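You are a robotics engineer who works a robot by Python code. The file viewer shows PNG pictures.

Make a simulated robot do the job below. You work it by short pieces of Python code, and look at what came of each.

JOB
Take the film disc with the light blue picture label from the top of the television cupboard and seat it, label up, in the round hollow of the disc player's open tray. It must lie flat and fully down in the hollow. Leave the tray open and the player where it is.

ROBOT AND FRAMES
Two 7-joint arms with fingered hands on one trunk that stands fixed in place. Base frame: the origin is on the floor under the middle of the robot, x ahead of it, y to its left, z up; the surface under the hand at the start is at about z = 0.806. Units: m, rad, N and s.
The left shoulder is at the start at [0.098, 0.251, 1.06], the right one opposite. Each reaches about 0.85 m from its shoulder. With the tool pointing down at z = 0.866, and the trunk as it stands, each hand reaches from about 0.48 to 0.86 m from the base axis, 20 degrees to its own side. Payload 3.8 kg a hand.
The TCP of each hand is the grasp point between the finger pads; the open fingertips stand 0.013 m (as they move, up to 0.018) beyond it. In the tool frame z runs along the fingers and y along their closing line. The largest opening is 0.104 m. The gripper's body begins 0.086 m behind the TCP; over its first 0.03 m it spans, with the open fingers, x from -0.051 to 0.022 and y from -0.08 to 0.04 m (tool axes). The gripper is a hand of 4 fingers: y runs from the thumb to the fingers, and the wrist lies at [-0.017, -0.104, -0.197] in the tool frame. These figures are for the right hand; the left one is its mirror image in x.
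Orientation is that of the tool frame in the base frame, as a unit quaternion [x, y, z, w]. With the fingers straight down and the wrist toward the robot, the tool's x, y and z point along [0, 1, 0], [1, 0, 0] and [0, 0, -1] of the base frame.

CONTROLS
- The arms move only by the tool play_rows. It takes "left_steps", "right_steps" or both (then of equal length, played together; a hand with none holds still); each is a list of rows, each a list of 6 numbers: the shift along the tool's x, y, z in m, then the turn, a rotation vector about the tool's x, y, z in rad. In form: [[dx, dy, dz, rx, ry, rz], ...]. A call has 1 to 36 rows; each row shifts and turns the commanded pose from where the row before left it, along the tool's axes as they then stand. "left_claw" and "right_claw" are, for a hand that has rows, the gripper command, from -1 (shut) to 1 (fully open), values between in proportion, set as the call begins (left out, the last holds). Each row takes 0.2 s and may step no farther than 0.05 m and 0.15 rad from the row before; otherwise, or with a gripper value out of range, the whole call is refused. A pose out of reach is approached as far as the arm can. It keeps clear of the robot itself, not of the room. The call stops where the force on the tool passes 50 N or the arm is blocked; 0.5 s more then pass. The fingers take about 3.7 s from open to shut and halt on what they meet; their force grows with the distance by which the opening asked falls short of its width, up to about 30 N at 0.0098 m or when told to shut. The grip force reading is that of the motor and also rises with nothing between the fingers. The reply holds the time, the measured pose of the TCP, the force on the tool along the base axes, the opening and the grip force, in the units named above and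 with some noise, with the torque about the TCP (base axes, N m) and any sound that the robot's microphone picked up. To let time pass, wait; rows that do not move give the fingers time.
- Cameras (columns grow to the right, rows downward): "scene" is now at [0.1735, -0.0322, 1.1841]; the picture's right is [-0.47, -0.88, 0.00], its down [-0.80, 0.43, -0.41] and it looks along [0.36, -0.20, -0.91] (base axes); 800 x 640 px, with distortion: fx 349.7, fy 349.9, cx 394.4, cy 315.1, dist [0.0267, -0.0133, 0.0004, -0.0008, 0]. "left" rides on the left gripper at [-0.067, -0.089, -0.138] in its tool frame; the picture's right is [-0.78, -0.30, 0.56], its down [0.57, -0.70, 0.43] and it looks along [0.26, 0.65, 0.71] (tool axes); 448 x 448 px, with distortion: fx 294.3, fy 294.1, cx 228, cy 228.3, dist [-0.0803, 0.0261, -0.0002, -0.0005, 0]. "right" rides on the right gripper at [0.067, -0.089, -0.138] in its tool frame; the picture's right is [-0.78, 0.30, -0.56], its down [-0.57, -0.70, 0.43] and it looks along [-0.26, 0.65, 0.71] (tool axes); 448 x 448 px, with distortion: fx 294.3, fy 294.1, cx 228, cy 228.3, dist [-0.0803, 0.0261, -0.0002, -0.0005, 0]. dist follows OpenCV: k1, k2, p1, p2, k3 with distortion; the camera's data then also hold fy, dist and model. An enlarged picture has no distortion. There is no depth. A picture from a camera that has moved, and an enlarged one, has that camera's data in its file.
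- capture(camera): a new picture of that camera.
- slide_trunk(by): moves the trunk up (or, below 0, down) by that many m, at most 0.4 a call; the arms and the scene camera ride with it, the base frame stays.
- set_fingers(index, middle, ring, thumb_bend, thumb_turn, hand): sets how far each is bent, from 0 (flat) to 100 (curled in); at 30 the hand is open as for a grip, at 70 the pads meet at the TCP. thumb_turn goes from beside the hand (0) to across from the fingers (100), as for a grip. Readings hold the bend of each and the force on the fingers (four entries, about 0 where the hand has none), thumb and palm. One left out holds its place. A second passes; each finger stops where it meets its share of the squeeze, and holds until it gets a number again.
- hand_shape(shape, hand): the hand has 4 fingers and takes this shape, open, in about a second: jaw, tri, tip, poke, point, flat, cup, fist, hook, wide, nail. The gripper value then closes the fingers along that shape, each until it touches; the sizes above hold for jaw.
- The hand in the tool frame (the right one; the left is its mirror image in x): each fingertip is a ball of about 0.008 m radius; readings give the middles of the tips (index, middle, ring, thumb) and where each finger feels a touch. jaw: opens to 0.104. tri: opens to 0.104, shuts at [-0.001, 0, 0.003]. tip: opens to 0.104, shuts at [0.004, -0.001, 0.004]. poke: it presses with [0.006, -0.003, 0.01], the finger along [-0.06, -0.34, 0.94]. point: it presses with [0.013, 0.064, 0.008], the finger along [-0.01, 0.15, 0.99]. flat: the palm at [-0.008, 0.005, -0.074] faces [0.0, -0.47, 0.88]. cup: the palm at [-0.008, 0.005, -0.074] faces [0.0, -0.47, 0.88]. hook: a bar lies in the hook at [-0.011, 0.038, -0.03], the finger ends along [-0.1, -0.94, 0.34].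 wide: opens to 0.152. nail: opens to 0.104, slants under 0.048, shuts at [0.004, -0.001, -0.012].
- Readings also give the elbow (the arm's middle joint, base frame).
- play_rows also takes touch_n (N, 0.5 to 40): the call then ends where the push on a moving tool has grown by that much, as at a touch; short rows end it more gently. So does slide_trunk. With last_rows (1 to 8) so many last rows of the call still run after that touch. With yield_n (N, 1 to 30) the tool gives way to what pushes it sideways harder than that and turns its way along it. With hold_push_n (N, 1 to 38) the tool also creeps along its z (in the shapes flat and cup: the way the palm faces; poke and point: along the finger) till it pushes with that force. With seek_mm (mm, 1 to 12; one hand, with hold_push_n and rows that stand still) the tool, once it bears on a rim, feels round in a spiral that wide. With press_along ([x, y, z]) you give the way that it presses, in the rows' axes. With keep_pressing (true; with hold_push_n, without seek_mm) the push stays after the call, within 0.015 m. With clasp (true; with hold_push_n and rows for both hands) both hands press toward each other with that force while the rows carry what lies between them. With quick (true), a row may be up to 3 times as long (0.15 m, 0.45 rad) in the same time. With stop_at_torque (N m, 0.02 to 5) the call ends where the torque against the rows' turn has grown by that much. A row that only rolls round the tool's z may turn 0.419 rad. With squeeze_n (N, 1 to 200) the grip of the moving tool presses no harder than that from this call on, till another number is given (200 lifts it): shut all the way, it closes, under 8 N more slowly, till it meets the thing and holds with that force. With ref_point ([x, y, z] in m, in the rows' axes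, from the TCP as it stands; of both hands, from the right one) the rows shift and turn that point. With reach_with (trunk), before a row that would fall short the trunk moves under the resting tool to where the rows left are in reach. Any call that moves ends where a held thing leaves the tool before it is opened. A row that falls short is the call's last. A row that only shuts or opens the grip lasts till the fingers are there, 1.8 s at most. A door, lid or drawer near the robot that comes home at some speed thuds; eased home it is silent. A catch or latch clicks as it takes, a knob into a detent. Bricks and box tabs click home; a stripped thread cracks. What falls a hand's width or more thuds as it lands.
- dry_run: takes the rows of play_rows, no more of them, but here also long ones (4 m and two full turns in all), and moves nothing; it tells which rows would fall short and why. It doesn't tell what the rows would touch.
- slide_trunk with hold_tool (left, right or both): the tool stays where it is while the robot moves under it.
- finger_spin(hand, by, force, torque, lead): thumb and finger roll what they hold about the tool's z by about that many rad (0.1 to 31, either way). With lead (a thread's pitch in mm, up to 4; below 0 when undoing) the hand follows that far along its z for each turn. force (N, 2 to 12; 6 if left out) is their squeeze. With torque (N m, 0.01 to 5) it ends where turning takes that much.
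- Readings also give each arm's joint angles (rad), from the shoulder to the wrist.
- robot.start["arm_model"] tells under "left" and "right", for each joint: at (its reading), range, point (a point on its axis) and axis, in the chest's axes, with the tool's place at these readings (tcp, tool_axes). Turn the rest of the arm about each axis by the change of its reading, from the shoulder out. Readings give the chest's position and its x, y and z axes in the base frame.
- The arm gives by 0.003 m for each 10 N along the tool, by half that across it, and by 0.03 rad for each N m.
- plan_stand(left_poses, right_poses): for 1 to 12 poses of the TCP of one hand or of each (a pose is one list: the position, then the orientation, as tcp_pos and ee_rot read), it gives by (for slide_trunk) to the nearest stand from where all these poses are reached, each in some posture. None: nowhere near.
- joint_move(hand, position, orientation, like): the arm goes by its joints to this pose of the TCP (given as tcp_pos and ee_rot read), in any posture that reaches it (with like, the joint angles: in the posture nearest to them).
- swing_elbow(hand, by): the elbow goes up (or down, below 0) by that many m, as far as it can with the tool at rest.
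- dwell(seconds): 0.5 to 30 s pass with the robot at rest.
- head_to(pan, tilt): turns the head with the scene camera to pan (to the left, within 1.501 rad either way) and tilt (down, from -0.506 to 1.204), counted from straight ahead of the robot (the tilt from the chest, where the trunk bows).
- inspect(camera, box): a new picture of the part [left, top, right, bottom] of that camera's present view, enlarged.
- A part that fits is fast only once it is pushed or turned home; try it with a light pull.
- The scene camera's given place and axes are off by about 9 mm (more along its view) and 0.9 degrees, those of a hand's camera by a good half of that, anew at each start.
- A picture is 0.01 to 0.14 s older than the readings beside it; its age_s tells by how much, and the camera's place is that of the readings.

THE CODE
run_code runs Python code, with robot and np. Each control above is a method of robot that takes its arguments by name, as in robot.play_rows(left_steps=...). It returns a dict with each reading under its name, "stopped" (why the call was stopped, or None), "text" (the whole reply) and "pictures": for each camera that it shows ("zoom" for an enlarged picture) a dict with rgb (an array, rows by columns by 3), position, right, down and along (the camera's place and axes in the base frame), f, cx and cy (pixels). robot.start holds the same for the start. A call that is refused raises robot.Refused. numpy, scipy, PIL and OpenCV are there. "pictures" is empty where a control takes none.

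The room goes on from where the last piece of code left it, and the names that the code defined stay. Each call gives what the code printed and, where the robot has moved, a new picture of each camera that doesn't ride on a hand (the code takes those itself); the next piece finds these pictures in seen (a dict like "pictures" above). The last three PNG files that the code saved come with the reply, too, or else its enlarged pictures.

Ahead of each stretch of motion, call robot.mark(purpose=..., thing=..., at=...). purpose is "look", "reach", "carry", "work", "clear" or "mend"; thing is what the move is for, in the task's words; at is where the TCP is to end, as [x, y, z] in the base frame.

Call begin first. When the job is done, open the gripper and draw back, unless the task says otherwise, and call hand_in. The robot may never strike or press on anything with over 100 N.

Request:
begin()

```text
The code runs in /workdir/runs/start0.
time: 0.0
left_tcp_pos: [0.5976, 0.1105, 1.0373]
left_ee_rot: [0.707, 0.707, 0.001, -0.002]
left_ft_force: [0.4, 0.1, -0.3]
left_torque: [0.02, -0.04, -0.03]
left_finger_gap: 0.1037
left_grip_force: 0.0
left_shape: jaw
left_bend: [30.0, 30.0, 30.0, 30.0, 98.0]
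left_finger forces: [0.1, 0.0, 0.0, 0.0, 0.0, 0.0]
left_fingertips: [[-0.0116, 0.059, 0.0032], [0.0109, 0.0595, 0.0036], [0.0348, 0.0604, -0.0005], [-0.0003, -0.0599, 0.001]]
left_joint angles: [1.642, 0.337, -0.796, 1.738, 0.834, -2.019, 0.927]
left_elbow: [0.4085, 0.3375, 1.0382]
right_tcp_pos: [0.4893, -0.3434, 1.0306]
right_ee_rot: [0.707, 0.707, -0.001, -0.001]
right_ft_force: [-0.3, 0.2, -1.0]
right_torque: [-0.01, -0.02, -0.02]
right_finger_gap: 0.1038
right_grip_force: 0.1
right_shape: jaw
right_bend: [30.0, 30.0, 30.0, 30.0, 98.0]
right_finger forces: [0.1, 0.0, 0.1, 0.0, 0.0, 0.0]
right_fingertips: [[0.0117, 0.0589, 0.0032], [-0.0113, 0.06, 0.0039], [-0.035, 0.0591, 0.0002], [0.0004, -0.0604, 0.0014]]
right_joint angles: [1.401, 1.127, -0.469, 2.154, -1.831, 1.871, -2.381]
right_elbow: [0.2476, -0.5385, 1.0276]
trunk travel left (down, up): [-0.214, 0.542]
chest position: [0.0817, -0.0003, 1.0628]
chest axes: [[0.9772, -0.0002, -0.2123], [0.0004, 1.0, 0.0009], [0.2123, -0.0009, 0.9772]]
head pan, tilt: [-0.494, 1.141]
at 0 s; pictures: scene
```

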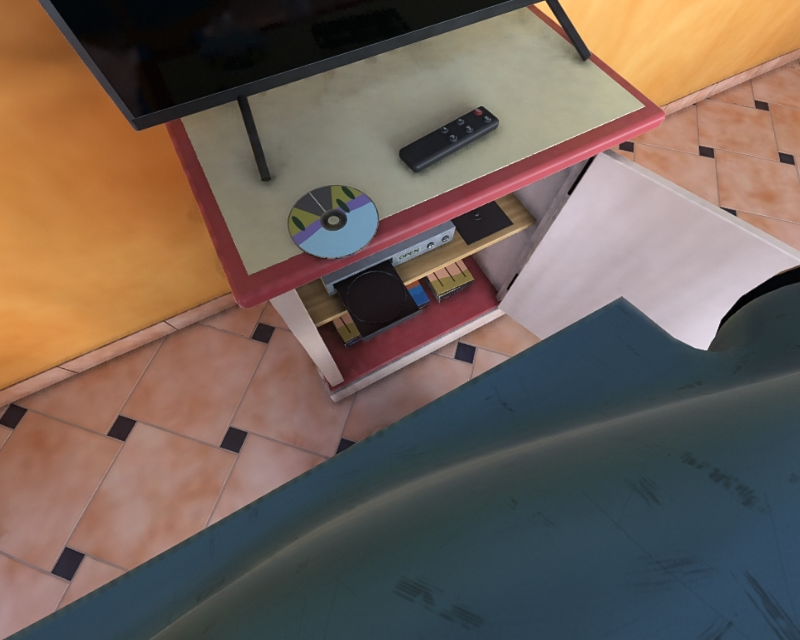

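```python
from PIL import Image
import json
print(robot.start.keys())
for k,v in robot.start.items():
    if k not in('pictures','text'): print(k,v)
p=robot.start['pictures']['scene']
print({k:v for k,v in p.items() if k!='rgb'})
z=robot.inspect(camera='scene',box=[270,165,490,355])
print(z['text'])
zz=z['pictures']['zoom']; print({k:v for k,v in zz.items() if k!='rgb'}, zz['rgb'].shape)
```

```text
dict_keys(['stopped', 'text', 'time', 'left_tcp_pos', 'left_ee_rot', 'left_ft_force', 'left_torque', 'left_finger_gap', 'left_grip_force', 'left_shape', 'left_bend', 'left_finger forces', 'left_fingertips', 'left_joint angles', 'left_elbow', 'right_tcp_pos', 'right_ee_rot', 'right_ft_force', 'right_torque', 'right_finger_gap', 'right_grip_force', 'right_shape', 'right_bend', 'right_finger forces', 'right_fingertips', 'right_joint angles', 'right_elbow', 'trunk travel left (down, up)', 'chest position', 'chest axes', 'head pan, tilt', 'pictures', 'arm_model'])
stopped None
time 0.0
left_tcp_pos [0.5976, 0.1105, 1.0373]
left_ee_rot [0.707, 0.707, 0.001, -0.002]
left_ft_force [0.4, 0.1, -0.3]
left_torque [0.02, -0.04, -0.03]
left_finger_gap 0.1037
left_grip_force 0.0
left_shape jaw
left_bend [30.0, 30.0, 30.0, 30.0, 98.0]
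left_finger forces [0.1, 0.0, 0.0, 0.0, 0.0, 0.0]
left_fingertips [[-0.0116, 0.059, 0.0032], [0.0109, 0.0595, 0.0036], [0.0348, 0.0604, -0.0005], [-0.0003, -0.0599, 0.001]]
left_joint angles [1.642, 0.337, -0.796, 1.738, 0.834, -2.019, 0.927]
left_elbow [0.4085, 0.3375, 1.0382]
right_tcp_pos [0.4893, -0.3434, 1.0306]
right_ee_rot [0.707, 0.707, -0.001, -0.001]
right_ft_force [-0.3, 0.2, -1.0]
right_torque [-0.01, -0.02, -0.02]
right_finger_gap 0.1038
right_grip_force 0.1
right_shape jaw
right_bend [30.0, 30.0, 30.0, 30.0, 98.0]
right_finger forces [0.1, 0.0, 0.1, 0.0, 0.0, 0.0]
right_fingertips [[0.0117, 0.0589, 0.0032], [-0.0113, 0.06, 0.0039], [-0.035, 0.0591, 0.0002], [0.0004, -0.0604, 0.0014]]
right_joint angles [1.401, 1.127, -0.469, 2.154, -1.831, 1.871, -2.381]
right_elbow [0.2476, -0.5385, 1.0276]
trunk travel left (down, up) [-0.214, 0.542]
chest position [0.0817, -0.0003, 1.0628]
chest axes [[0.9772, -0.0002, -0.2123], [0.0004, 1.0, 0.0009], [0.2123, -0.0009, 0.9772]]
head pan, tilt [-0.494, 1.141]
arm_model {'left': {'at': [1.64166, 0.3365, -0.79657, 1.73835, 0.83497, -2.01917, 0.92642], 'range': [[-1.15192, 2.96706], [-0.40143, 2.56563], [-2.56563, 2.56563], [0.03491, 2.51327], [-2.86234, 2.86234], [-2.00713, 2.00713], [-3.00197, 3.00197]], 'point': [[0.0153, 0.1826, 0.0001], [0.0153, 0.2516, 0.0], [0.1064, 0.2835, 0.0068], [0.3242, 0.3381, 0.0439], [0.3548, 0.2758, 0.1156], [0.3595, 0.1301, 0.256], [0.4012, 0.1301, 0.2202]], 'axis': [[-0.0002, -1.0, 0.0009], [-0.0751, 0.0009, 0.9972], [-0.9413, -0.3301, -0.0706], [0.2838, -0.6606, -0.695], [-0.0233, 0.7199, -0.6937], [-0.5201, -0.6013, -0.6066], [-0.7593, 0.0004, 0.6507]], 'slides': [False, False, False, False, False, False, False], 'tcp': [0.5037, 0.1132, 0.0865], 'tool_axes': [[-0.0002, 1.0, -0.0008], [0.9766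, 0.0004, 0.2148], [0.2148, -0.0008, -0.9766]]}, 'right': {'at': [1.40237, 1.12731, -0.46932, 2.15356, -1.83068, 1.87099, -2.38011], 'range': [[-1.15192, 2.96706], [-0.40143, 2.56563], [-2.56563, 2.56563], [0.03491, 2.51327], [-2.86234, 2.86234], [-2.00713, 2.00713], [-3.00197, 3.00197]], 'point': [[0.0152, -0.1807, 0.0004], [0.0152, -0.2497, 0.0004], [0.0562, -0.3371, -0.0063], [0.1679, -0.5352, 0.0021], [0.2087, -0.4915, 0.0819], [0.2543, -0.358, 0.227], [0.2961, -0.3581, 0.1912]], 'axis': [[-0.0002, -1.0, 0.0009], [-0.1634, -0.0008, -0.9866], [0.4232, -0.9034, -0.0693], [-0.7209, -0.3821, 0.5782], [0.2253, 0.6597, 0.7169], [-0.4482, 0.7236, -0.525], [0.7597, -0.0012, -0.6502]], 'slides': [False, False, False, False, False, False, False], 'tcp': [0.3987, -0.3415, 0.0576], 'tool_axes': [[0.0007, 1.0, -0.001], [0.9765, -0.0005, 0.2154], [0.2154, -0.0011, -0.9765]]}}
{'position': array([ 0.1735, -0.0322,  1.1841]), 'right': array([-0.4744, -0.8803,  0.0013]), 'down': array([-0.8023,  0.4318, -0.4122]), 'along': array([ 0.3623, -0.1966, -0.9111]), 'f': 349.7, 'cx': 394.4, 'cy': 315.1, 'fy': 349.9, 'dist': array([ 0.0267, -0.0133,  0.0004, -0.0008,  0.    ]), 'model': 'radial', 'age_s': 0.042}
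3.38 times; it has an f, cx and cy of its own
{'position': array([ 0.1735, -0.0322,  1.1841]), 'right': array([-0.4744, -0.8803,  0.0013]), 'down': array([-0.8023,  0.4318, -0.4122]), 'along': array([ 0.3623, -0.1966, -0.9111]), 'f': 1182.2, 'cx': 447.9, 'cy': 505.1, 'age_s': 0.042} (640, 800, 3)
at 0 s; pictures: 002_zoom.png
```

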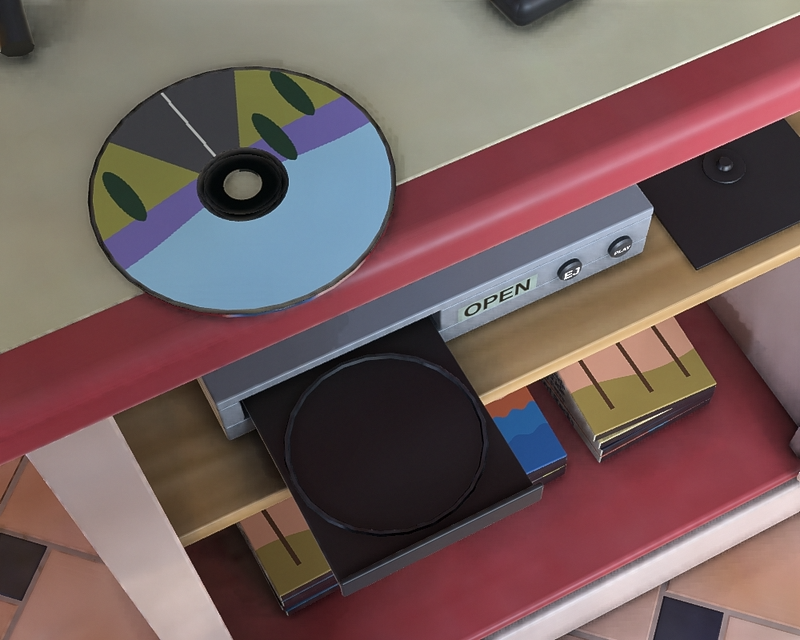

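```python
import cv2
from scipy.spatial.transform import Rotation as R
np.set_printoptions(precision=4,suppress=True)
P0=robot.start['pictures']['scene']
Z0=zz
Zd=robot.inspect(camera='scene',box=[270,170,400,274])['pictures']['zoom']
Zt=robot.inspect(camera='scene',box=[310,245,440,349])['pictures']['zoom']
L0=robot.capture(camera='left')['pictures']['left']
R0=robot.capture(camera='right')['pictures']['right']
Image.fromarray(Zd['rgb']).save('zd.png');Image.fromarray(Zt['rgb']).save('zt.png')
Image.fromarray(np.hstack([L0['rgb'],R0['rgb']])).resize((1792,896)).save('lr.png')
for p in (Zd,Zt,L0,R0): print({k:v for k,v in p.items() if k!='rgb'})
```

```text
{'position': array([ 0.1735, -0.0322,  1.1841]), 'right': array([-0.4744, -0.8803,  0.0013]), 'down': array([-0.8023,  0.4318, -0.4122]), 'along': array([ 0.3623, -0.1966, -0.9111]), 'f': 2159.8, 'cx': 765.3, 'cy': 892.5, 'age_s': 0.042}
{'position': array([ 0.1735, -0.0322,  1.1841]), 'right': array([-0.4744, -0.8803,  0.0013]), 'down': array([-0.8023,  0.4318, -0.4122]), 'along': array([ 0.3623, -0.1966, -0.9111]), 'f': 2155.0, 'cx': 518.9, 'cy': 431.3, 'age_s': 0.042}
{'position': array([0.5089, 0.0433, 1.1749]), 'right': array([-0.2977, -0.7764, -0.5556]), 'down': array([-0.7025,  0.5722, -0.4232]), 'along': array([ 0.6465,  0.2643, -0.7157]), 'f': 294.3, 'cx': 228.0, 'cy': 228.3, 'fy': 294.1, 'dist': array([-0.0803,  0.0261, -0.0002, -0.0005,  0.    ]), 'model': 'radial', 'age_s': 0.019}
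{'position': array([ 0.4001, -0.2767,  1.1692]), 'right': array([ 0.2963, -0.7756,  0.5573]), 'down': array([-0.7014, -0.5728, -0.4243]), 'along': array([ 0.6483, -0.2652, -0.7137]), 'f': 294.3, 'cx': 228.0, 'cy': 228.3, 'fy': 294.1, 'dist': array([-0.0803,  0.0261, -0.0002, -0.0005,  0.    ]), 'model': 'radial', 'age_s': 0.017}
at 0 s; pictures: zd.png, zt.png, lr.png
```

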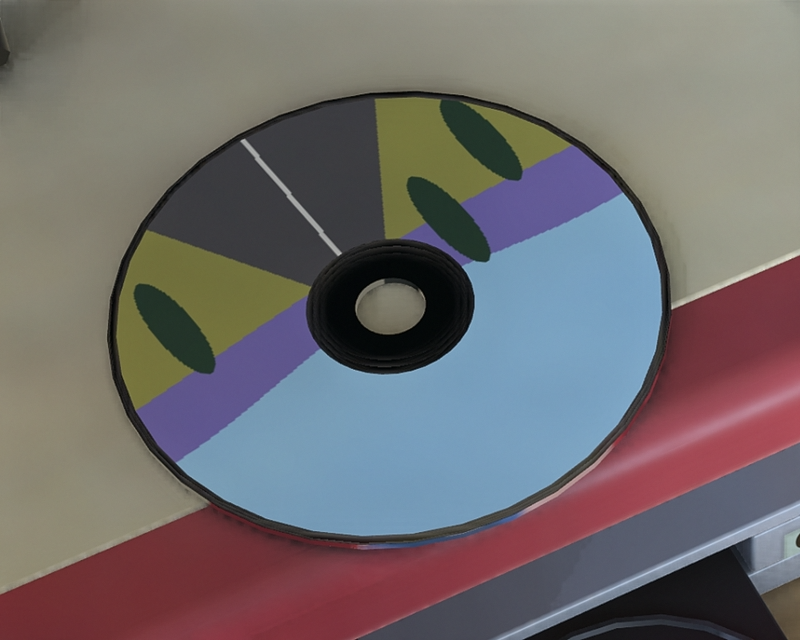

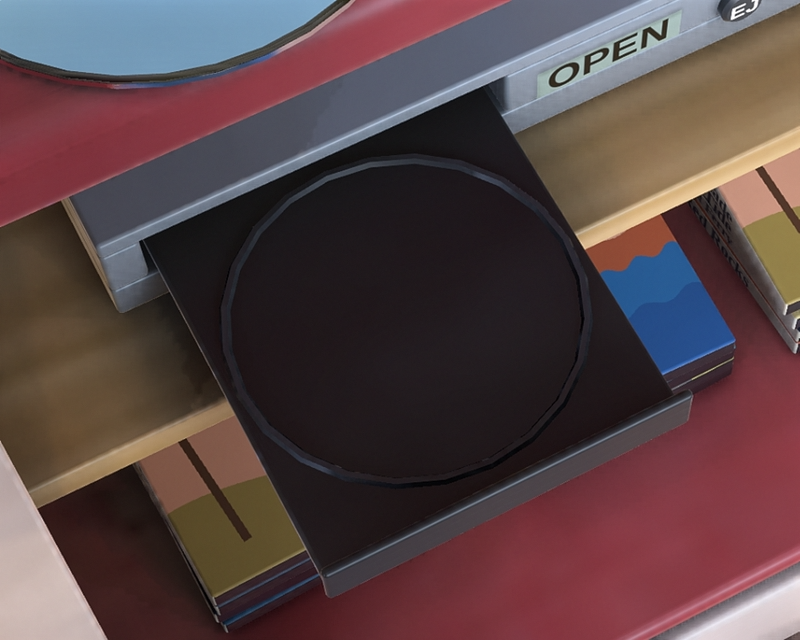

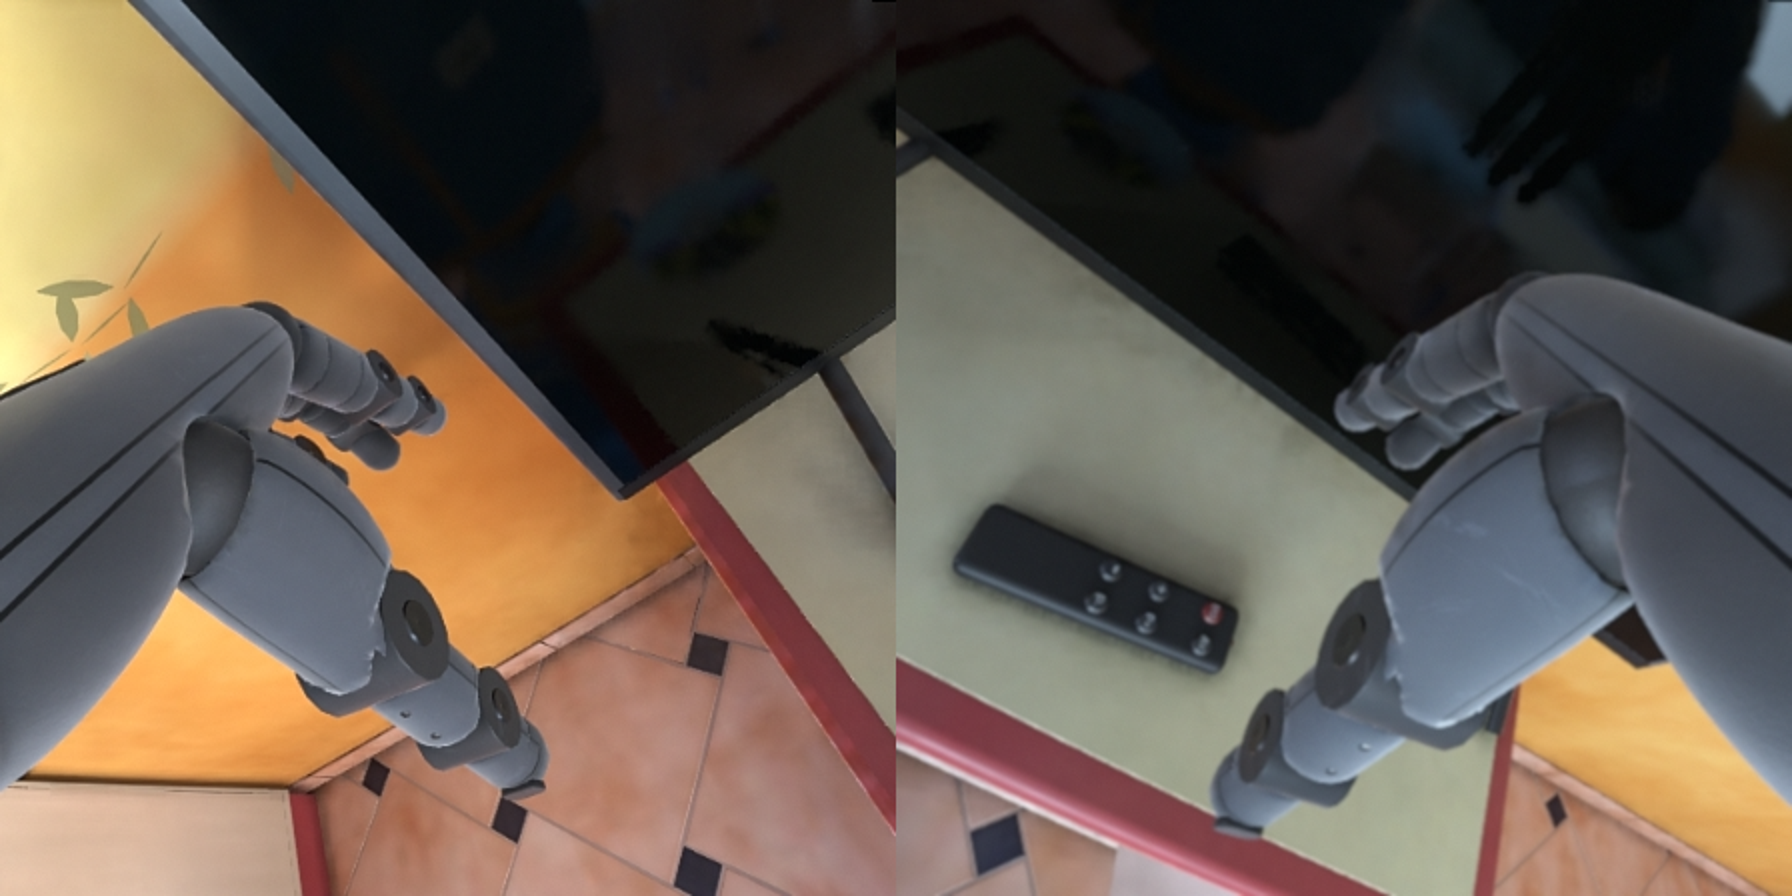

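```python
def K_of(p): return np.array([[p['f'],0,p['cx']],[0,p.get('fy',p['f']),p['cy']],[0,0,1.]])
def Rm(p):
    M=np.array([p['right'],p['down'],p['along']]).T
    u,s,vt=np.linalg.svd(M); return u@vt
def ray(p,uv):
    uv=np.array(uv,float).reshape(-1,1,2)
    d=p.get('dist',None); d=np.zeros(5) if d is None else np.array(d,float)
    n=cv2.undistortPoints(uv,K_of(p),d).reshape(-1,2)
    r=np.c_[n,np.ones(len(n))]@Rm(p).T
    return r/np.linalg.norm(r,axis=1,keepdims=True)
def onz(p,uv,z):
    r=ray(p,uv);o=np.array(p['position'])
    return o+r*((z-o[2])/r[:,2])[:,None]
def proj(p,X):
    X=np.array(X,float).reshape(-1,3)
    c=(X-np.array(p['position']))@Rm(p)
    d=p.get('dist',None); d=np.zeros(5) if d is None else np.array(d,float)
    return cv2.projectPoints(c,np.zeros(3),np.zeros(3),K_of(p),d)[0].reshape(-1,2)
def circ(X):
    A=np.c_[2*X[:,0],2*X[:,1],np.ones(len(X))];b=(X[:,:2]**2).sum(1)
    s=np.linalg.lstsq(A,b,rcond=None)[0];r=np.sqrt(s[2]+s[0]**2+s[1]**2)
    return s[:2],r,np.linalg.norm(X[:,:2]-s[:2],axis=1)-r
def tri(obs):
    A=np.zeros((3,3));b=np.zeros(3)
    for p,uv in obs:
        r=ray(p,uv)[0];M=np.eye(3)-np.outer(r,r);A+=M;b+=M@np.array(p['position'])
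    X=np.linalg.solve(A,b)
    return X,[np.linalg.norm(np.cross(ray(p,uv)[0],X-np.array(p['position']))) for p,uv in obs]
dp=[(108,335),(143,216),(240,133),(405,91),(575,143),(657,240),(671,310),(640,410),(555,490),(380,541),(210,503),(130,410)]
X=onz(Zd,dp,0.808);print(circ(X))
print('hole',onz(Zd,[(390,306),(356,307),(426,305)],0.808))
print('green edge',onz(Zd,[(0,593),(205,507),(672,308),(799,254)],0.806))
print('corners green',onz(P0,[(248,275),(645,106),(181,120),(527,8)],0.806))
print('corners red',onz(P0,[(238,296),(665,113),(166,124)],0.806))
print('highlight',onz(Zd,[(799,385),(640,460),(799,443),(360,639)],0.806))
tp=[(222,320),(254,222),(330,168),(410,155),(500,176),(570,233),(593,305),(570,395),(490,465),(400,487),(300,465),(240,400)]
for z in (0.5,0.55,0.6,0.62,0.65):
    X=onz(Zt,tp,z);c,r,e=circ(X);print(z,c,r,np.abs(e).max())
    print(onz(Zt,[(143,240),(487,88),(322,570),(675,393)],z)[:,:2].ravel())
```

```text
(array([ 0.4855, -0.1079]), np.float64(0.06115370235977854), array([-0.0003,  0.0007,  0.0005,  0.0004, -0.001 , -0.0005,  0.0002,
        0.0007,  0.0003, -0.0002,  0.0004, -0.0011]))
hole [[ 0.4852 -0.1079  0.808 ]
 [ 0.4885 -0.1013  0.808 ]
 [ 0.4818 -0.1149  0.808 ]]
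green edge [[ 0.4575 -0.0077  0.806 ]
 [ 0.4572 -0.0526  0.806 ]
 [ 0.4572 -0.1624  0.806 ]
 [ 0.4572 -0.1941  0.806 ]]
corners green [[ 0.4584  0.0206  0.806 ]
 [ 0.4572 -0.6427  0.806 ]
 [ 0.7754  0.0206  0.806 ]
 [ 0.7754 -0.6488  0.806 ]]
corners red [[ 0.4358  0.0407  0.806 ]
 [ 0.4299 -0.6584  0.806 ]
 [ 0.7771  0.0433  0.806 ]]
highlight [[ 0.4258 -0.177   0.806 ]
 [ 0.4247 -0.1381  0.806 ]
 [ 0.4126 -0.1697  0.806 ]
 [ 0.4125 -0.0682  0.806 ]]
0.5 [ 0.5051 -0.1659] 0.06688619288482912 0.0015677766616023492
[ 0.5773 -0.0958  0.5758 -0.2364  0.4318 -0.0967  0.4325 -0.2351]
0.55 [ 0.4808 -0.1562] 0.06199756601121188 0.001453189856924289
[ 0.5477 -0.0912  0.5464 -0.2215  0.4129 -0.092   0.4136 -0.2203]
0.6 [ 0.4566 -0.1464] 0.05710893913759629 0.0013386030522450493
[ 0.5182 -0.0865  0.517  -0.2065  0.394  -0.0872  0.3947 -0.2054]
0.62 [ 0.4469 -0.1425] 0.05515348838814635 0.0012927683303773987
[ 0.5064 -0.0847  0.5052 -0.2006  0.3865 -0.0854  0.3871 -0.1995]
0.65 [ 0.4324 -0.1366] 0.05222031226397868 0.0012240162475678287
[ 0.4887 -0.0819  0.4876 -0.1916  0.3751 -0.0825  0.3757 -0.1906]
at 0 s; pictures: none, as the robot has not moved
```

```python
def zoom(cam,box): return robot.inspect(camera=cam,box=[int(b) for b in box])['pictures']['zoom']
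def gam(a,g=0.5): return (255*(a/255.)**g).astype(np.uint8)
Zc=zoom('scene',[215,240,365,410])
Image.fromarray(Zc['rgb']).save('a.png')
Image.fromarray(gam(Zt['rgb'],0.45)).resize((1600,1280),Image.LANCZOS).save('b.png')
Zf=zoom('left',[170,160,300,410])
Zg=zoom('left',[220,330,300,410]);Zh=zoom('left',[160,170,240,250])
Image.fromarray(np.hstack([gam(Zf['rgb'],.7),gam(Zg['rgb'],.7),gam(Zh['rgb'],.7)])).save('c.png')
```

```text
at 0 s; pictures: a.png, b.png, c.png
```

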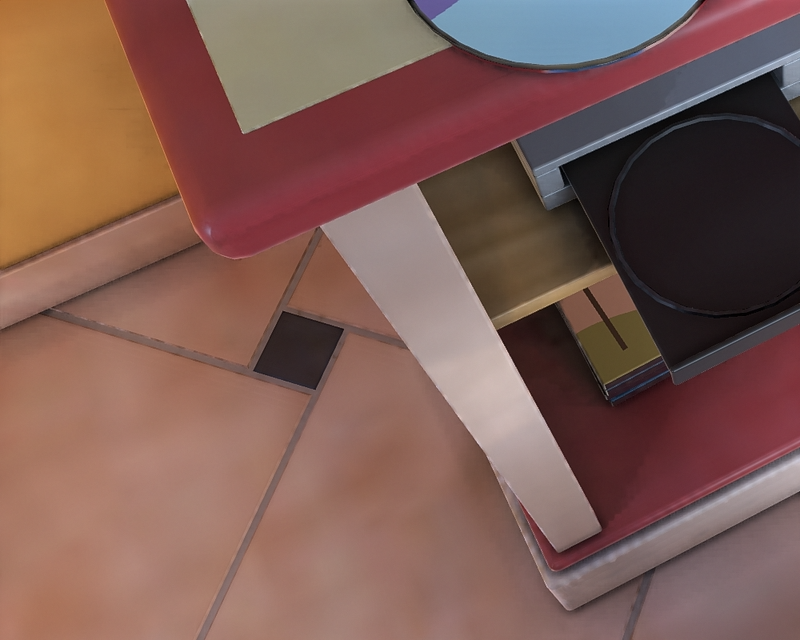

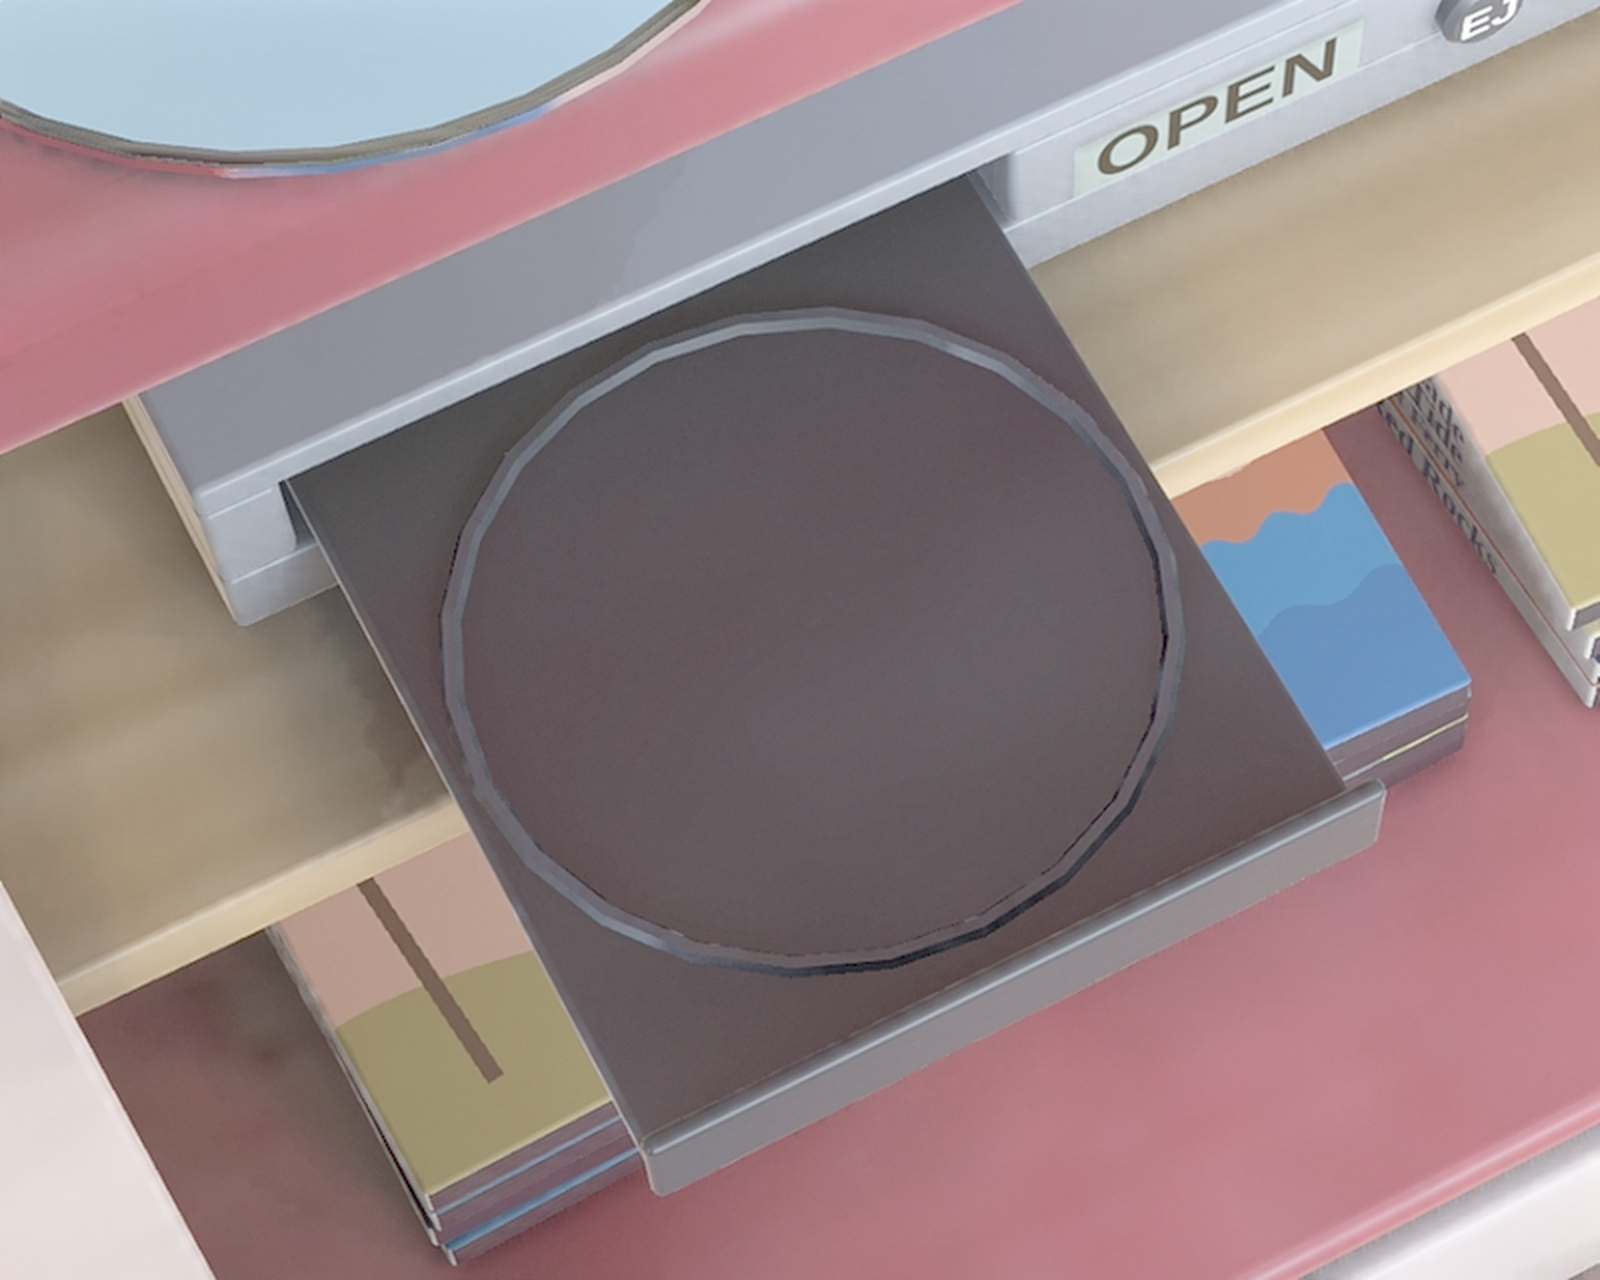

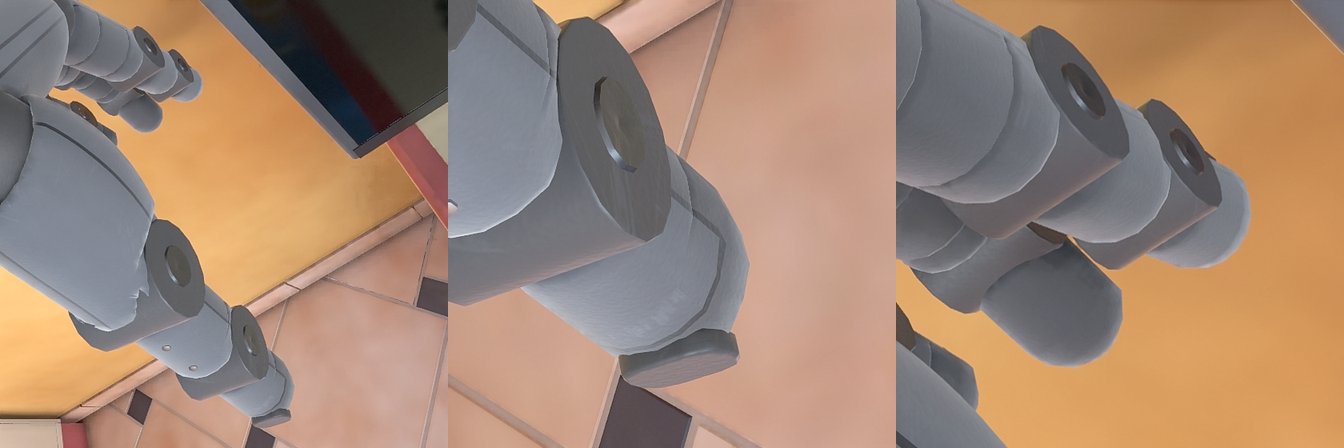

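```python
print('green corner',onz(Zc,[(243,133)],0.806))
print('red left sil',onz(Zc,[(105,0),(190,220)],0.806), 'hl',onz(Zc,[(210,230)],0.806),'bottom sil',onz(Zc,[(240,259),(510,141)],0.806))
print('floor corner',onz(Zc,[(570,611),(799,497)],0.0))
for z in (0.05,0.08,0.1): print(z,'panel foot',onz(Zc,[(557,552),(602,529),(553,572)],z))
# vertical edges of side panel: intersect with x = const
def onx(p,uv,x):
    r=ray(p,uv);o=np.array(p['position']);return o+r*((x-o[0])/r[:,0])[:,None]
def ony(p,uv,y):
    r=ray(p,uv);o=np.array(p['position']);return o+r*((y-o[1])/r[:,1])[:,None]
for x in (0.44,0.45,0.46,0.47): print(x,onx(Zc,[(320,226),(417,183),(557,552),(602,529),(493,318),(497,330),(612,265)],x))
print('door',onz(P0,[(608,151),(799,250)],0.76),onz(P0,[(500,305),(540,337)],0.08))
print('tv',tri([(P0,(136,129)),(L0,(311,249))]))
print('remote red',tri([(P0,(478,112)),(R0,((1213-896)/2,612/2))]))
print('left furniture',onz(L0,[(157,396),(0,391),(164,447)],0.806),onz(L0,[(157,396),(0,391),(164,447)],0.5))
```

```text
green corner [[0.4579 0.0203 0.806 ]]
red left sil [[0.5321 0.0452 0.806 ]
 [0.4349 0.0457 0.806 ]] hl [[0.4284 0.0412 0.806 ]] bottom sil [[ 0.4139  0.0361  0.806 ]
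 [ 0.4132 -0.0564  0.806 ]]
floor corner [[ 0.4566  0.036   0.    ]
 [ 0.4512 -0.1916  0.    ]]
0.05 panel foot [[ 0.4959  0.0222  0.05  ]
 [ 0.4957 -0.0205  0.05  ]
 [ 0.4817  0.0323  0.05  ]]
0.08 panel foot [[ 0.4873  0.0207  0.08  ]
 [ 0.4872 -0.0208  0.08  ]
 [ 0.4736  0.0306  0.08  ]]
0.1 panel foot [[ 0.4817  0.0198  0.1   ]
 [ 0.4815 -0.021   0.1   ]
 [ 0.4681  0.0294  0.1   ]]
0.44 [[ 0.44    0.0145  0.7635]
 [ 0.44   -0.0225  0.7634]
 [ 0.44    0.0127  0.2465]
 [ 0.44   -0.0225  0.2461]
 [ 0.44   -0.024   0.6357]
 [ 0.44   -0.023   0.6225]
 [ 0.44   -0.0827  0.6326]]
0.45 [[ 0.45    0.0162  0.7477]
 [ 0.45   -0.0221  0.7476]
 [ 0.45    0.0144  0.2114]
 [ 0.45   -0.0222  0.2109]
 [ 0.45   -0.0237  0.6151]
 [ 0.45   -0.0227  0.6014]
 [ 0.45   -0.0846  0.6119]]
0.46 [[ 0.46    0.018   0.7319]
 [ 0.46   -0.0217  0.7318]
 [ 0.46    0.0161  0.1762]
 [ 0.46   -0.0218  0.1757]
 [ 0.46   -0.0233  0.5945]
 [ 0.46   -0.0223  0.5803]
 [ 0.46   -0.0864  0.5912]]
0.47 [[ 0.47    0.0197  0.7161]
 [ 0.47   -0.0214  0.716 ]
 [ 0.47    0.0178  0.141 ]
 [ 0.47   -0.0214  0.1405]
 [ 0.47   -0.023   0.5739]
 [ 0.47   -0.022   0.5593]
 [ 0.47   -0.0883  0.5705]]
door [[ 0.4378 -0.581   0.76  ]
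 [ 0.1564 -0.6865  0.76  ]] [[ 0.4713 -0.615   0.08  ]
 [ 0.3096 -0.6631  0.08  ]]
tv (array([0.6822, 0.0689, 0.8703]), [np.float64(0.002894675603485925), np.float64(0.0028946756034859264)])
remote red (array([ 0.5281, -0.3554,  0.8505]), [np.float64(0.0021025332428173), np.float64(0.002102533242817173)])
left furniture [[0.6464 0.3972 0.806 ]
 [0.8564 0.9386 0.806 ]
 [0.5767 0.3985 0.806 ]] [[0.7605 0.6908 0.5   ]
 [1.1447 1.6812 0.5   ]
 [0.633  0.6931 0.5   ]]
at 0 s; pictures: none, as the robot has not moved
```

```python
from scipy.spatial.transform import Slerp
Rdown=R.from_matrix(np.array([[0,1,0],[1,0,0],[0,0,-1.]]).T)
def Ryaw(deg): return R.from_euler('z',deg,degrees=True)*Rdown
S=robot.start
def pose(s,h='right'): return np.array(s[h+'_tcp_pos']),R.from_quat(s[h+'_ee_rot'])
def rows_from(p0,r0,poses):
    rows=[]
    for p,r in poses:
        rows.append([float(v) for v in np.r_[r0.inv().apply(np.array(p)-p0),(r0.inv()*r).as_rotvec()]])
        p0,r0=np.array(p),r
    return rows
def line(p0,r0,p1,r1,n,ease=True):
    t=np.arange(1,n+1)/n
    if ease: t=0.5*t+0.5*(3*t**2-2*t**3)
    sl=Slerp([0,1],R.concatenate([r0,r1]))
    return [(p0+(np.array(p1)-p0)*a,sl(min(a,1))) for a in t]
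p0,r0=pose(S)
hole=np.array([0.485,-0.108,0.81])
for yaw in (0,30,45,60,75):
    r=Ryaw(yaw);p=hole-r.apply([0.004,0.033,0.0])
    d=robot.dry_run(right_steps=rows_from(p0,r0,line(p0,r0,p+[0,0,.05],r,14)+[(p,r)]))
    print(yaw,p,d['text'])
print(d.keys())
for yaw in (0,15,30):
    r1=Ryaw(60);p1=hole-r1.apply([0.004,0.033,0.0])+[0,0,.03]
    r=Ryaw(yaw);p=np.array([0.49,-0.16,0.54])-r.apply([0.004,0.033,0.0])
    way=[(p1,r1),([0.31,-0.17,0.84],Ryaw(50)),([0.31,-0.17,0.62],r),(p+[0,0,.03],r),(p,r)]
    print(yaw,robot.dry_run(right_steps=rows_from(p0,r0,way))['text'])
    print(robot.plan_stand(right_poses=[[float(v) for v in np.r_[a,b.as_quat()]] for a,b in way])['text'])
```

```text
0 [ 0.452 -0.112  0.81 ] every row is in reach
right fingertips at the last pose, as now bent (base frame): [[0.51, -0.099, 0.809], [0.511, -0.122, 0.808], [0.51, -0.146, 0.812], [0.391, -0.111, 0.811]]
30 [ 0.4584 -0.128   0.81  ] every row is in reach
right fingertips at the last pose, as now bent (base frame): [[0.503, -0.087, 0.809], [0.515, -0.106, 0.808], [0.526, -0.128, 0.812], [0.406, -0.157, 0.811]]
45 [ 0.4645 -0.1342  0.81  ] every row is in reach
right fingertips at the last pose, as now bent (base frame): [[0.497, -0.083, 0.809], [0.514, -0.099, 0.808], [0.53, -0.116, 0.812], [0.421, -0.176, 0.811]]
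60 [ 0.472  -0.1386  0.81  ] every row is in reach
right fingertips at the last pose, as now bent (base frame): [[0.491, -0.081, 0.809], [0.511, -0.091, 0.808], [0.531, -0.104, 0.812], [0.441, -0.19, 0.811]]
75 [ 0.4803 -0.1409  0.81  ] right hand would fall short: row 10, 11, 12, 13, 15 (row 10: joint 7 at its end (1 is at the shoulder); short by 0.015 m and 0.07 rad; another posture of the arm reaches the last pose; with reach_with the robot looks for a place from which the rows are in reach)
right fingertips at the last pose, as now bent (base frame): [[0.483, -0.08, 0.809], [0.506, -0.085, 0.808], [0.529, -0.092, 0.812], [0.464, -0.198, 0.811]]
dict_keys(['stopped', 'text', 'right hand would fall short', 'right fingertips at the last pose, as now bent (base frame)', 'pictures'])
0 right hand would fall short: row 2, 3, 4, 5 (row 2: joint 4 at its end (1 is at the shoulder); short by 0.086 m and 0.087 rad; another posture of the arm reaches the last pose; with reach_with the robot looks for a place from which the rows are in reach)
right fingertips at the last pose, as now bent (base frame): [[0.516, -0.151, 0.539], [0.517, -0.174, 0.538], [0.516, -0.198, 0.542], [0.397, -0.163, 0.541]]
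by: None
15 right hand would fall short: row 2, 3, 4, 5 (row 2: joint 4 at its end (1 is at the shoulder); short by 0.086 m and 0.087 rad; another posture of the arm reaches the last pose; with reach_with the robot looks for a place from which the rows are in reach)
right fingertips at the last pose, as now bent (base frame): [[0.513, -0.145, 0.539], [0.52, -0.167, 0.538], [0.525, -0.19, 0.542], [0.401, -0.187, 0.541]]
by: None
30 right hand would fall short: row 2, 3, 4 (row 2: joint 4 at its end (1 is at the shoulder); short by 0.086 m and 0.087 rad; another posture of the arm reaches the last pose; with reach_with the robot looks for a place from which the rows are in reach)
right fingertips at the last pose, as now bent (base frame): [[0.509, -0.139, 0.539], [0.521, -0.159, 0.538], [0.532, -0.18, 0.542], [0.411, -0.209, 0.541]]
by: None
at 0 s; pictures: scene
```

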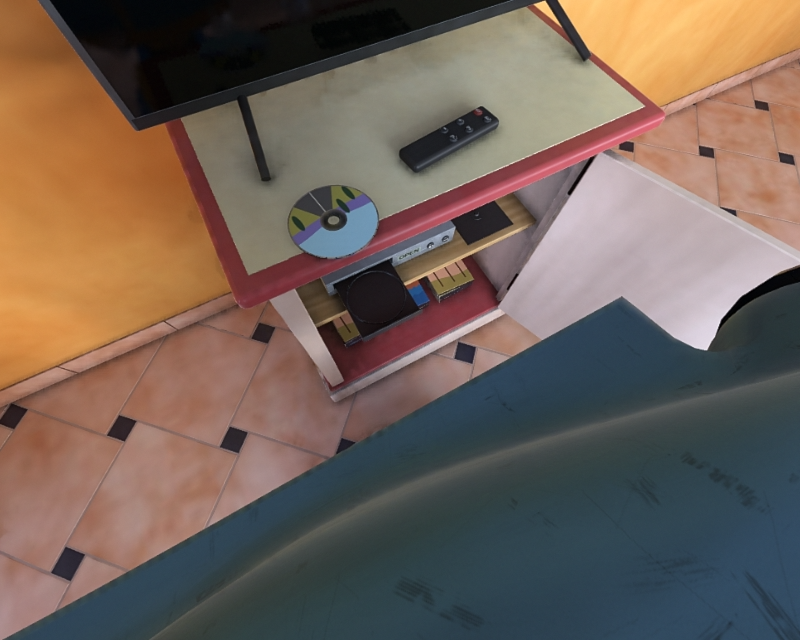

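```python
AM=robot.start['arm_model']
def fk(q,h='right',s=None):
    s=s or S
    m=AM[h];Rc=np.array(s['chest axes']).T;pc=np.array(s['chest position'])
    Rr=np.eye(3);t=np.zeros(3);pts=[]
    for i in range(7):
        a=np.array(m['axis'][i]);a/=np.linalg.norm(a);p=np.array(m['point'][i])
        pts.append(Rr@p+t)
        Ri=R.from_rotvec(a*(q[i]-m['at'][i])).as_matrix()
        t=t+Rr@(p-Ri@p);Rr=Rr@Ri
    tcp=Rr@np.array(m['tcp'])+t;T=Rr@np.array(m['tool_axes']).T
    return pc+Rc@tcp,Rc@T,np.array(pts)@Rc.T+pc
q=np.array(S['right_joint angles']);print(fk(q))
for q4 in (0.035,1,2,2.3,2.513):
    qq=q.copy();qq[3]=q4;pts=fk(qq)[2];print(q4,np.linalg.norm(pts[5]-pts[1]))
def tcp_for(c,yaw,tilt=0):
    r=Ryaw(yaw)*R.from_euler('x',tilt,degrees=True);return np.array(c)-r.apply([0.004,0.033,0.0]),r
def ps(poses,h='right'): return robot.plan_stand(**{h+'_poses':[[float(v) for v in np.r_[a,b.as_quat()]] for a,b in poses]})['text']
for yaw in (0,30,50):
  for y in (-0.16,-0.08,0.0):
    print(yaw,y,[ps([tcp_for([0.345,y,z],yaw)]) for z in (0.83,0.75,0.68,0.6)])
for yaw in (0,15,30): print(yaw,ps([tcp_for([0.49,-0.16,0.54],yaw)]))
```

```text
(array([ 0.4834, -0.3418,  1.0337]), array([[-0.0002,  1.    ,  0.0025],
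       [ 1.    ,  0.0002, -0.0009],
       [-0.0009,  0.0025, -1.    ]]), array([[ 0.0966, -0.181 ,  1.0598],
       [ 0.0965, -0.25  ,  1.0597],
       [ 0.1352, -0.3374,  1.0443],
       [ 0.246 , -0.5355,  1.0285],
       [ 0.3029, -0.4918,  1.0978],
       [ 0.3784, -0.3584,  1.23  ],
       [ 0.4116, -0.3585,  1.1861]]))
0.035 0.6209710394437666
1 0.5725994006043484
2 0.3853359210850064
2.3 0.3080938206700487
2.513 0.24905109745006387
0 -0.16 ['by: 0.2', 'by: 0.1', 'by: 0.1', 'by: 0.0']
0 -0.08 ['by: 0.2', 'by: 0.1', 'by: 0.1', 'by: 0.0']
0 0.0 ['by: 0.3', 'by: 0.2', 'by: 0.1', 'by: 0.1']
30 -0.16 ['by: 0.2', 'by: 0.1', 'by: 0.1', 'by: 0.0']
30 -0.08 ['by: 0.2', 'by: 0.1', 'by: 0.1', 'by: 0.0']
30 0.0 ['by: 0.2', 'by: 0.1', 'by: 0.1', 'by: 0.0']
50 -0.16 ['by: 0.1', 'by: 0.1', 'by: 0.0', 'by: 0.0']
50 -0.08 ['by: 0.1', 'by: 0.1', 'by: 0.0', 'by: 0.0']
50 0.0 ['by: 0.1', 'by: 0.1', 'by: 0.1', 'by: 0.0']
0 by: 0.0
15 by: 0.0
30 by: 0.0
at 0 s; pictures: scene
```

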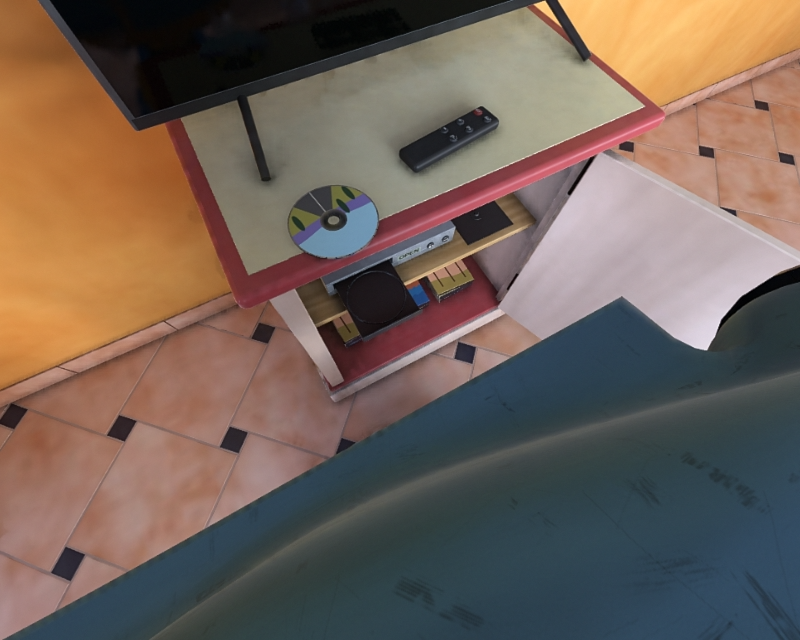

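```python
for yp in (40,50,60):
  for zt in (0.5,0.54,0.58):
    print(yp,zt,[ps([tcp_for(hole,yp),tcp_for([0.35,-0.11,0.825],yp),tcp_for([0.49,-0.16,zt],yt)]) for yt in (0,15,30)])
# how does the shoulder move with the trunk? probe far reach at different heights
for x in (0.55,0.6,0.65,0.7,0.75,0.8):
    print(x,ps([tcp_for([0.35,-0.11,0.825],50),tcp_for([x,-0.25,0.9],0)]),ps([tcp_for([0.35,-0.11,0.825],0),tcp_for([x,-0.25,1.0],0)]),ps([tcp_for([x,-0.25,0.85],0)]))
for tilt in (0,-10,-20):
  for y in (-0.1,-0.05,0.0):
    way=[tcp_for(hole+[0,0,.02],55),tcp_for([0.35,y,0.84],55,tilt),tcp_for([0.35,y,0.72],45,tilt),tcp_for([0.39,-0.15,0.6],20),tcp_for([0.49,-0.16,0.56],15)]
    print(tilt,y,robot.dry_run(right_steps=rows_from(p0,r0,way))['text'].split('\n')[0])
```

```text
40 0.5 ['by: None', 'by: None', 'by: None']
40 0.54 ['by: None', 'by: None', 'by: None']
40 0.58 ['by: 0.2', 'by: 0.2', 'by: None']
50 0.5 ['by: 0.1', 'by: 0.1', 'by: 0.1']
50 0.54 ['by: 0.1', 'by: 0.1', 'by: 0.1']
50 0.58 ['by: 0.1', 'by: 0.1', 'by: 0.1']
60 0.5 ['by: 0.1', 'by: 0.1', 'by: 0.1']
60 0.54 ['by: 0.1', 'by: 0.1', 'by: 0.1']
60 0.58 ['by: 0.1', 'by: 0.1', 'by: 0.1']
0.55 by: 0.1 by: 0.2 by: 0.0
0.6 by: 0.1 by: 0.2 by: 0.0
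0.65 by: 0.1 by: 0.2 by: 0.0
0.7 by: 0.1 by: 0.2 by: 0.0
0.75 by: 0.1 by: 0.2 by: -0.1
0.8 by: None by: None by: -0.2
0 -0.1 right hand would fall short: row 2, 3, 4, 5 (row 2: joint 4 at its end (1 is at the shoulder); short by 0.059 m and 0.0 rad; another posture of the arm reaches the last pose; with reach_with the robot looks for a place from which the rows are in reach)
0 -0.05 right hand would fall short: row 2, 3, 4, 5 (row 2: joint 4 at its end (1 is at the shoulder); short by 0.059 m and 0.0 rad; another posture of the arm reaches the last pose; with reach_with the robot looks for a place from which the rows are in reach)
0 0.0 right hand would fall short: row 2, 3, 4, 5 (row 2: joint 4 at its end (1 is at the shoulder); short by 0.049 m and 0.0 rad; another posture of the arm reaches the last pose; with reach_with the robot looks for a place from which the rows are in reach)
-10 -0.1 right hand would fall short: row 2, 3, 4, 5 (row 2: joint 4 at its end (1 is at the shoulder); short by 0.068 m and 0.087 rad; another posture of the arm reaches the last pose; with reach_with the robot looks for a place from which the rows are in reach)
-10 -0.05 right hand would fall short: row 2, 3, 4, 5 (row 2: joint 4 at its end (1 is at the shoulder); short by 0.071 m and 0.087 rad; another posture of the arm reaches the last pose; with reach_with the robot looks for a place from which the rows are in reach)
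-10 0.0 right hand would fall short: row 2, 3, 4, 5 (row 2: joint 4 at its end (1 is at the shoulder); short by 0.075 m and 0.07 rad; another posture of the arm reaches the last pose; with reach_with the robot looks for a place from which the rows are in reach)
-20 -0.1 right hand would fall short: row 2, 3, 4, 5 (row 2: joint 4 at its end (1 is at the shoulder); short by 0.073 m and 0.192 rad; another posture of the arm reaches the last pose; with reach_with the robot looks for a place from which the rows are in reach)
-20 -0.05 right hand would fall short: row 2, 3, 4, 5 (row 2: joint 4 at its end (1 is at the shoulder); short by 0.078 m and 0.192 rad; another posture of the arm reaches the last pose; with reach_with the robot looks for a place from which the rows are in reach)
-20 0.0 right hand would fall short: row 2, 3, 4, 5 (row 2: joint 4 at its end (1 is at the shoulder); short by 0.087 m and 0.175 rad; another posture of the arm reaches the last pose; with reach_with the robot looks for a place from which the rows are in reach)
at 0 s; pictures: scene
```

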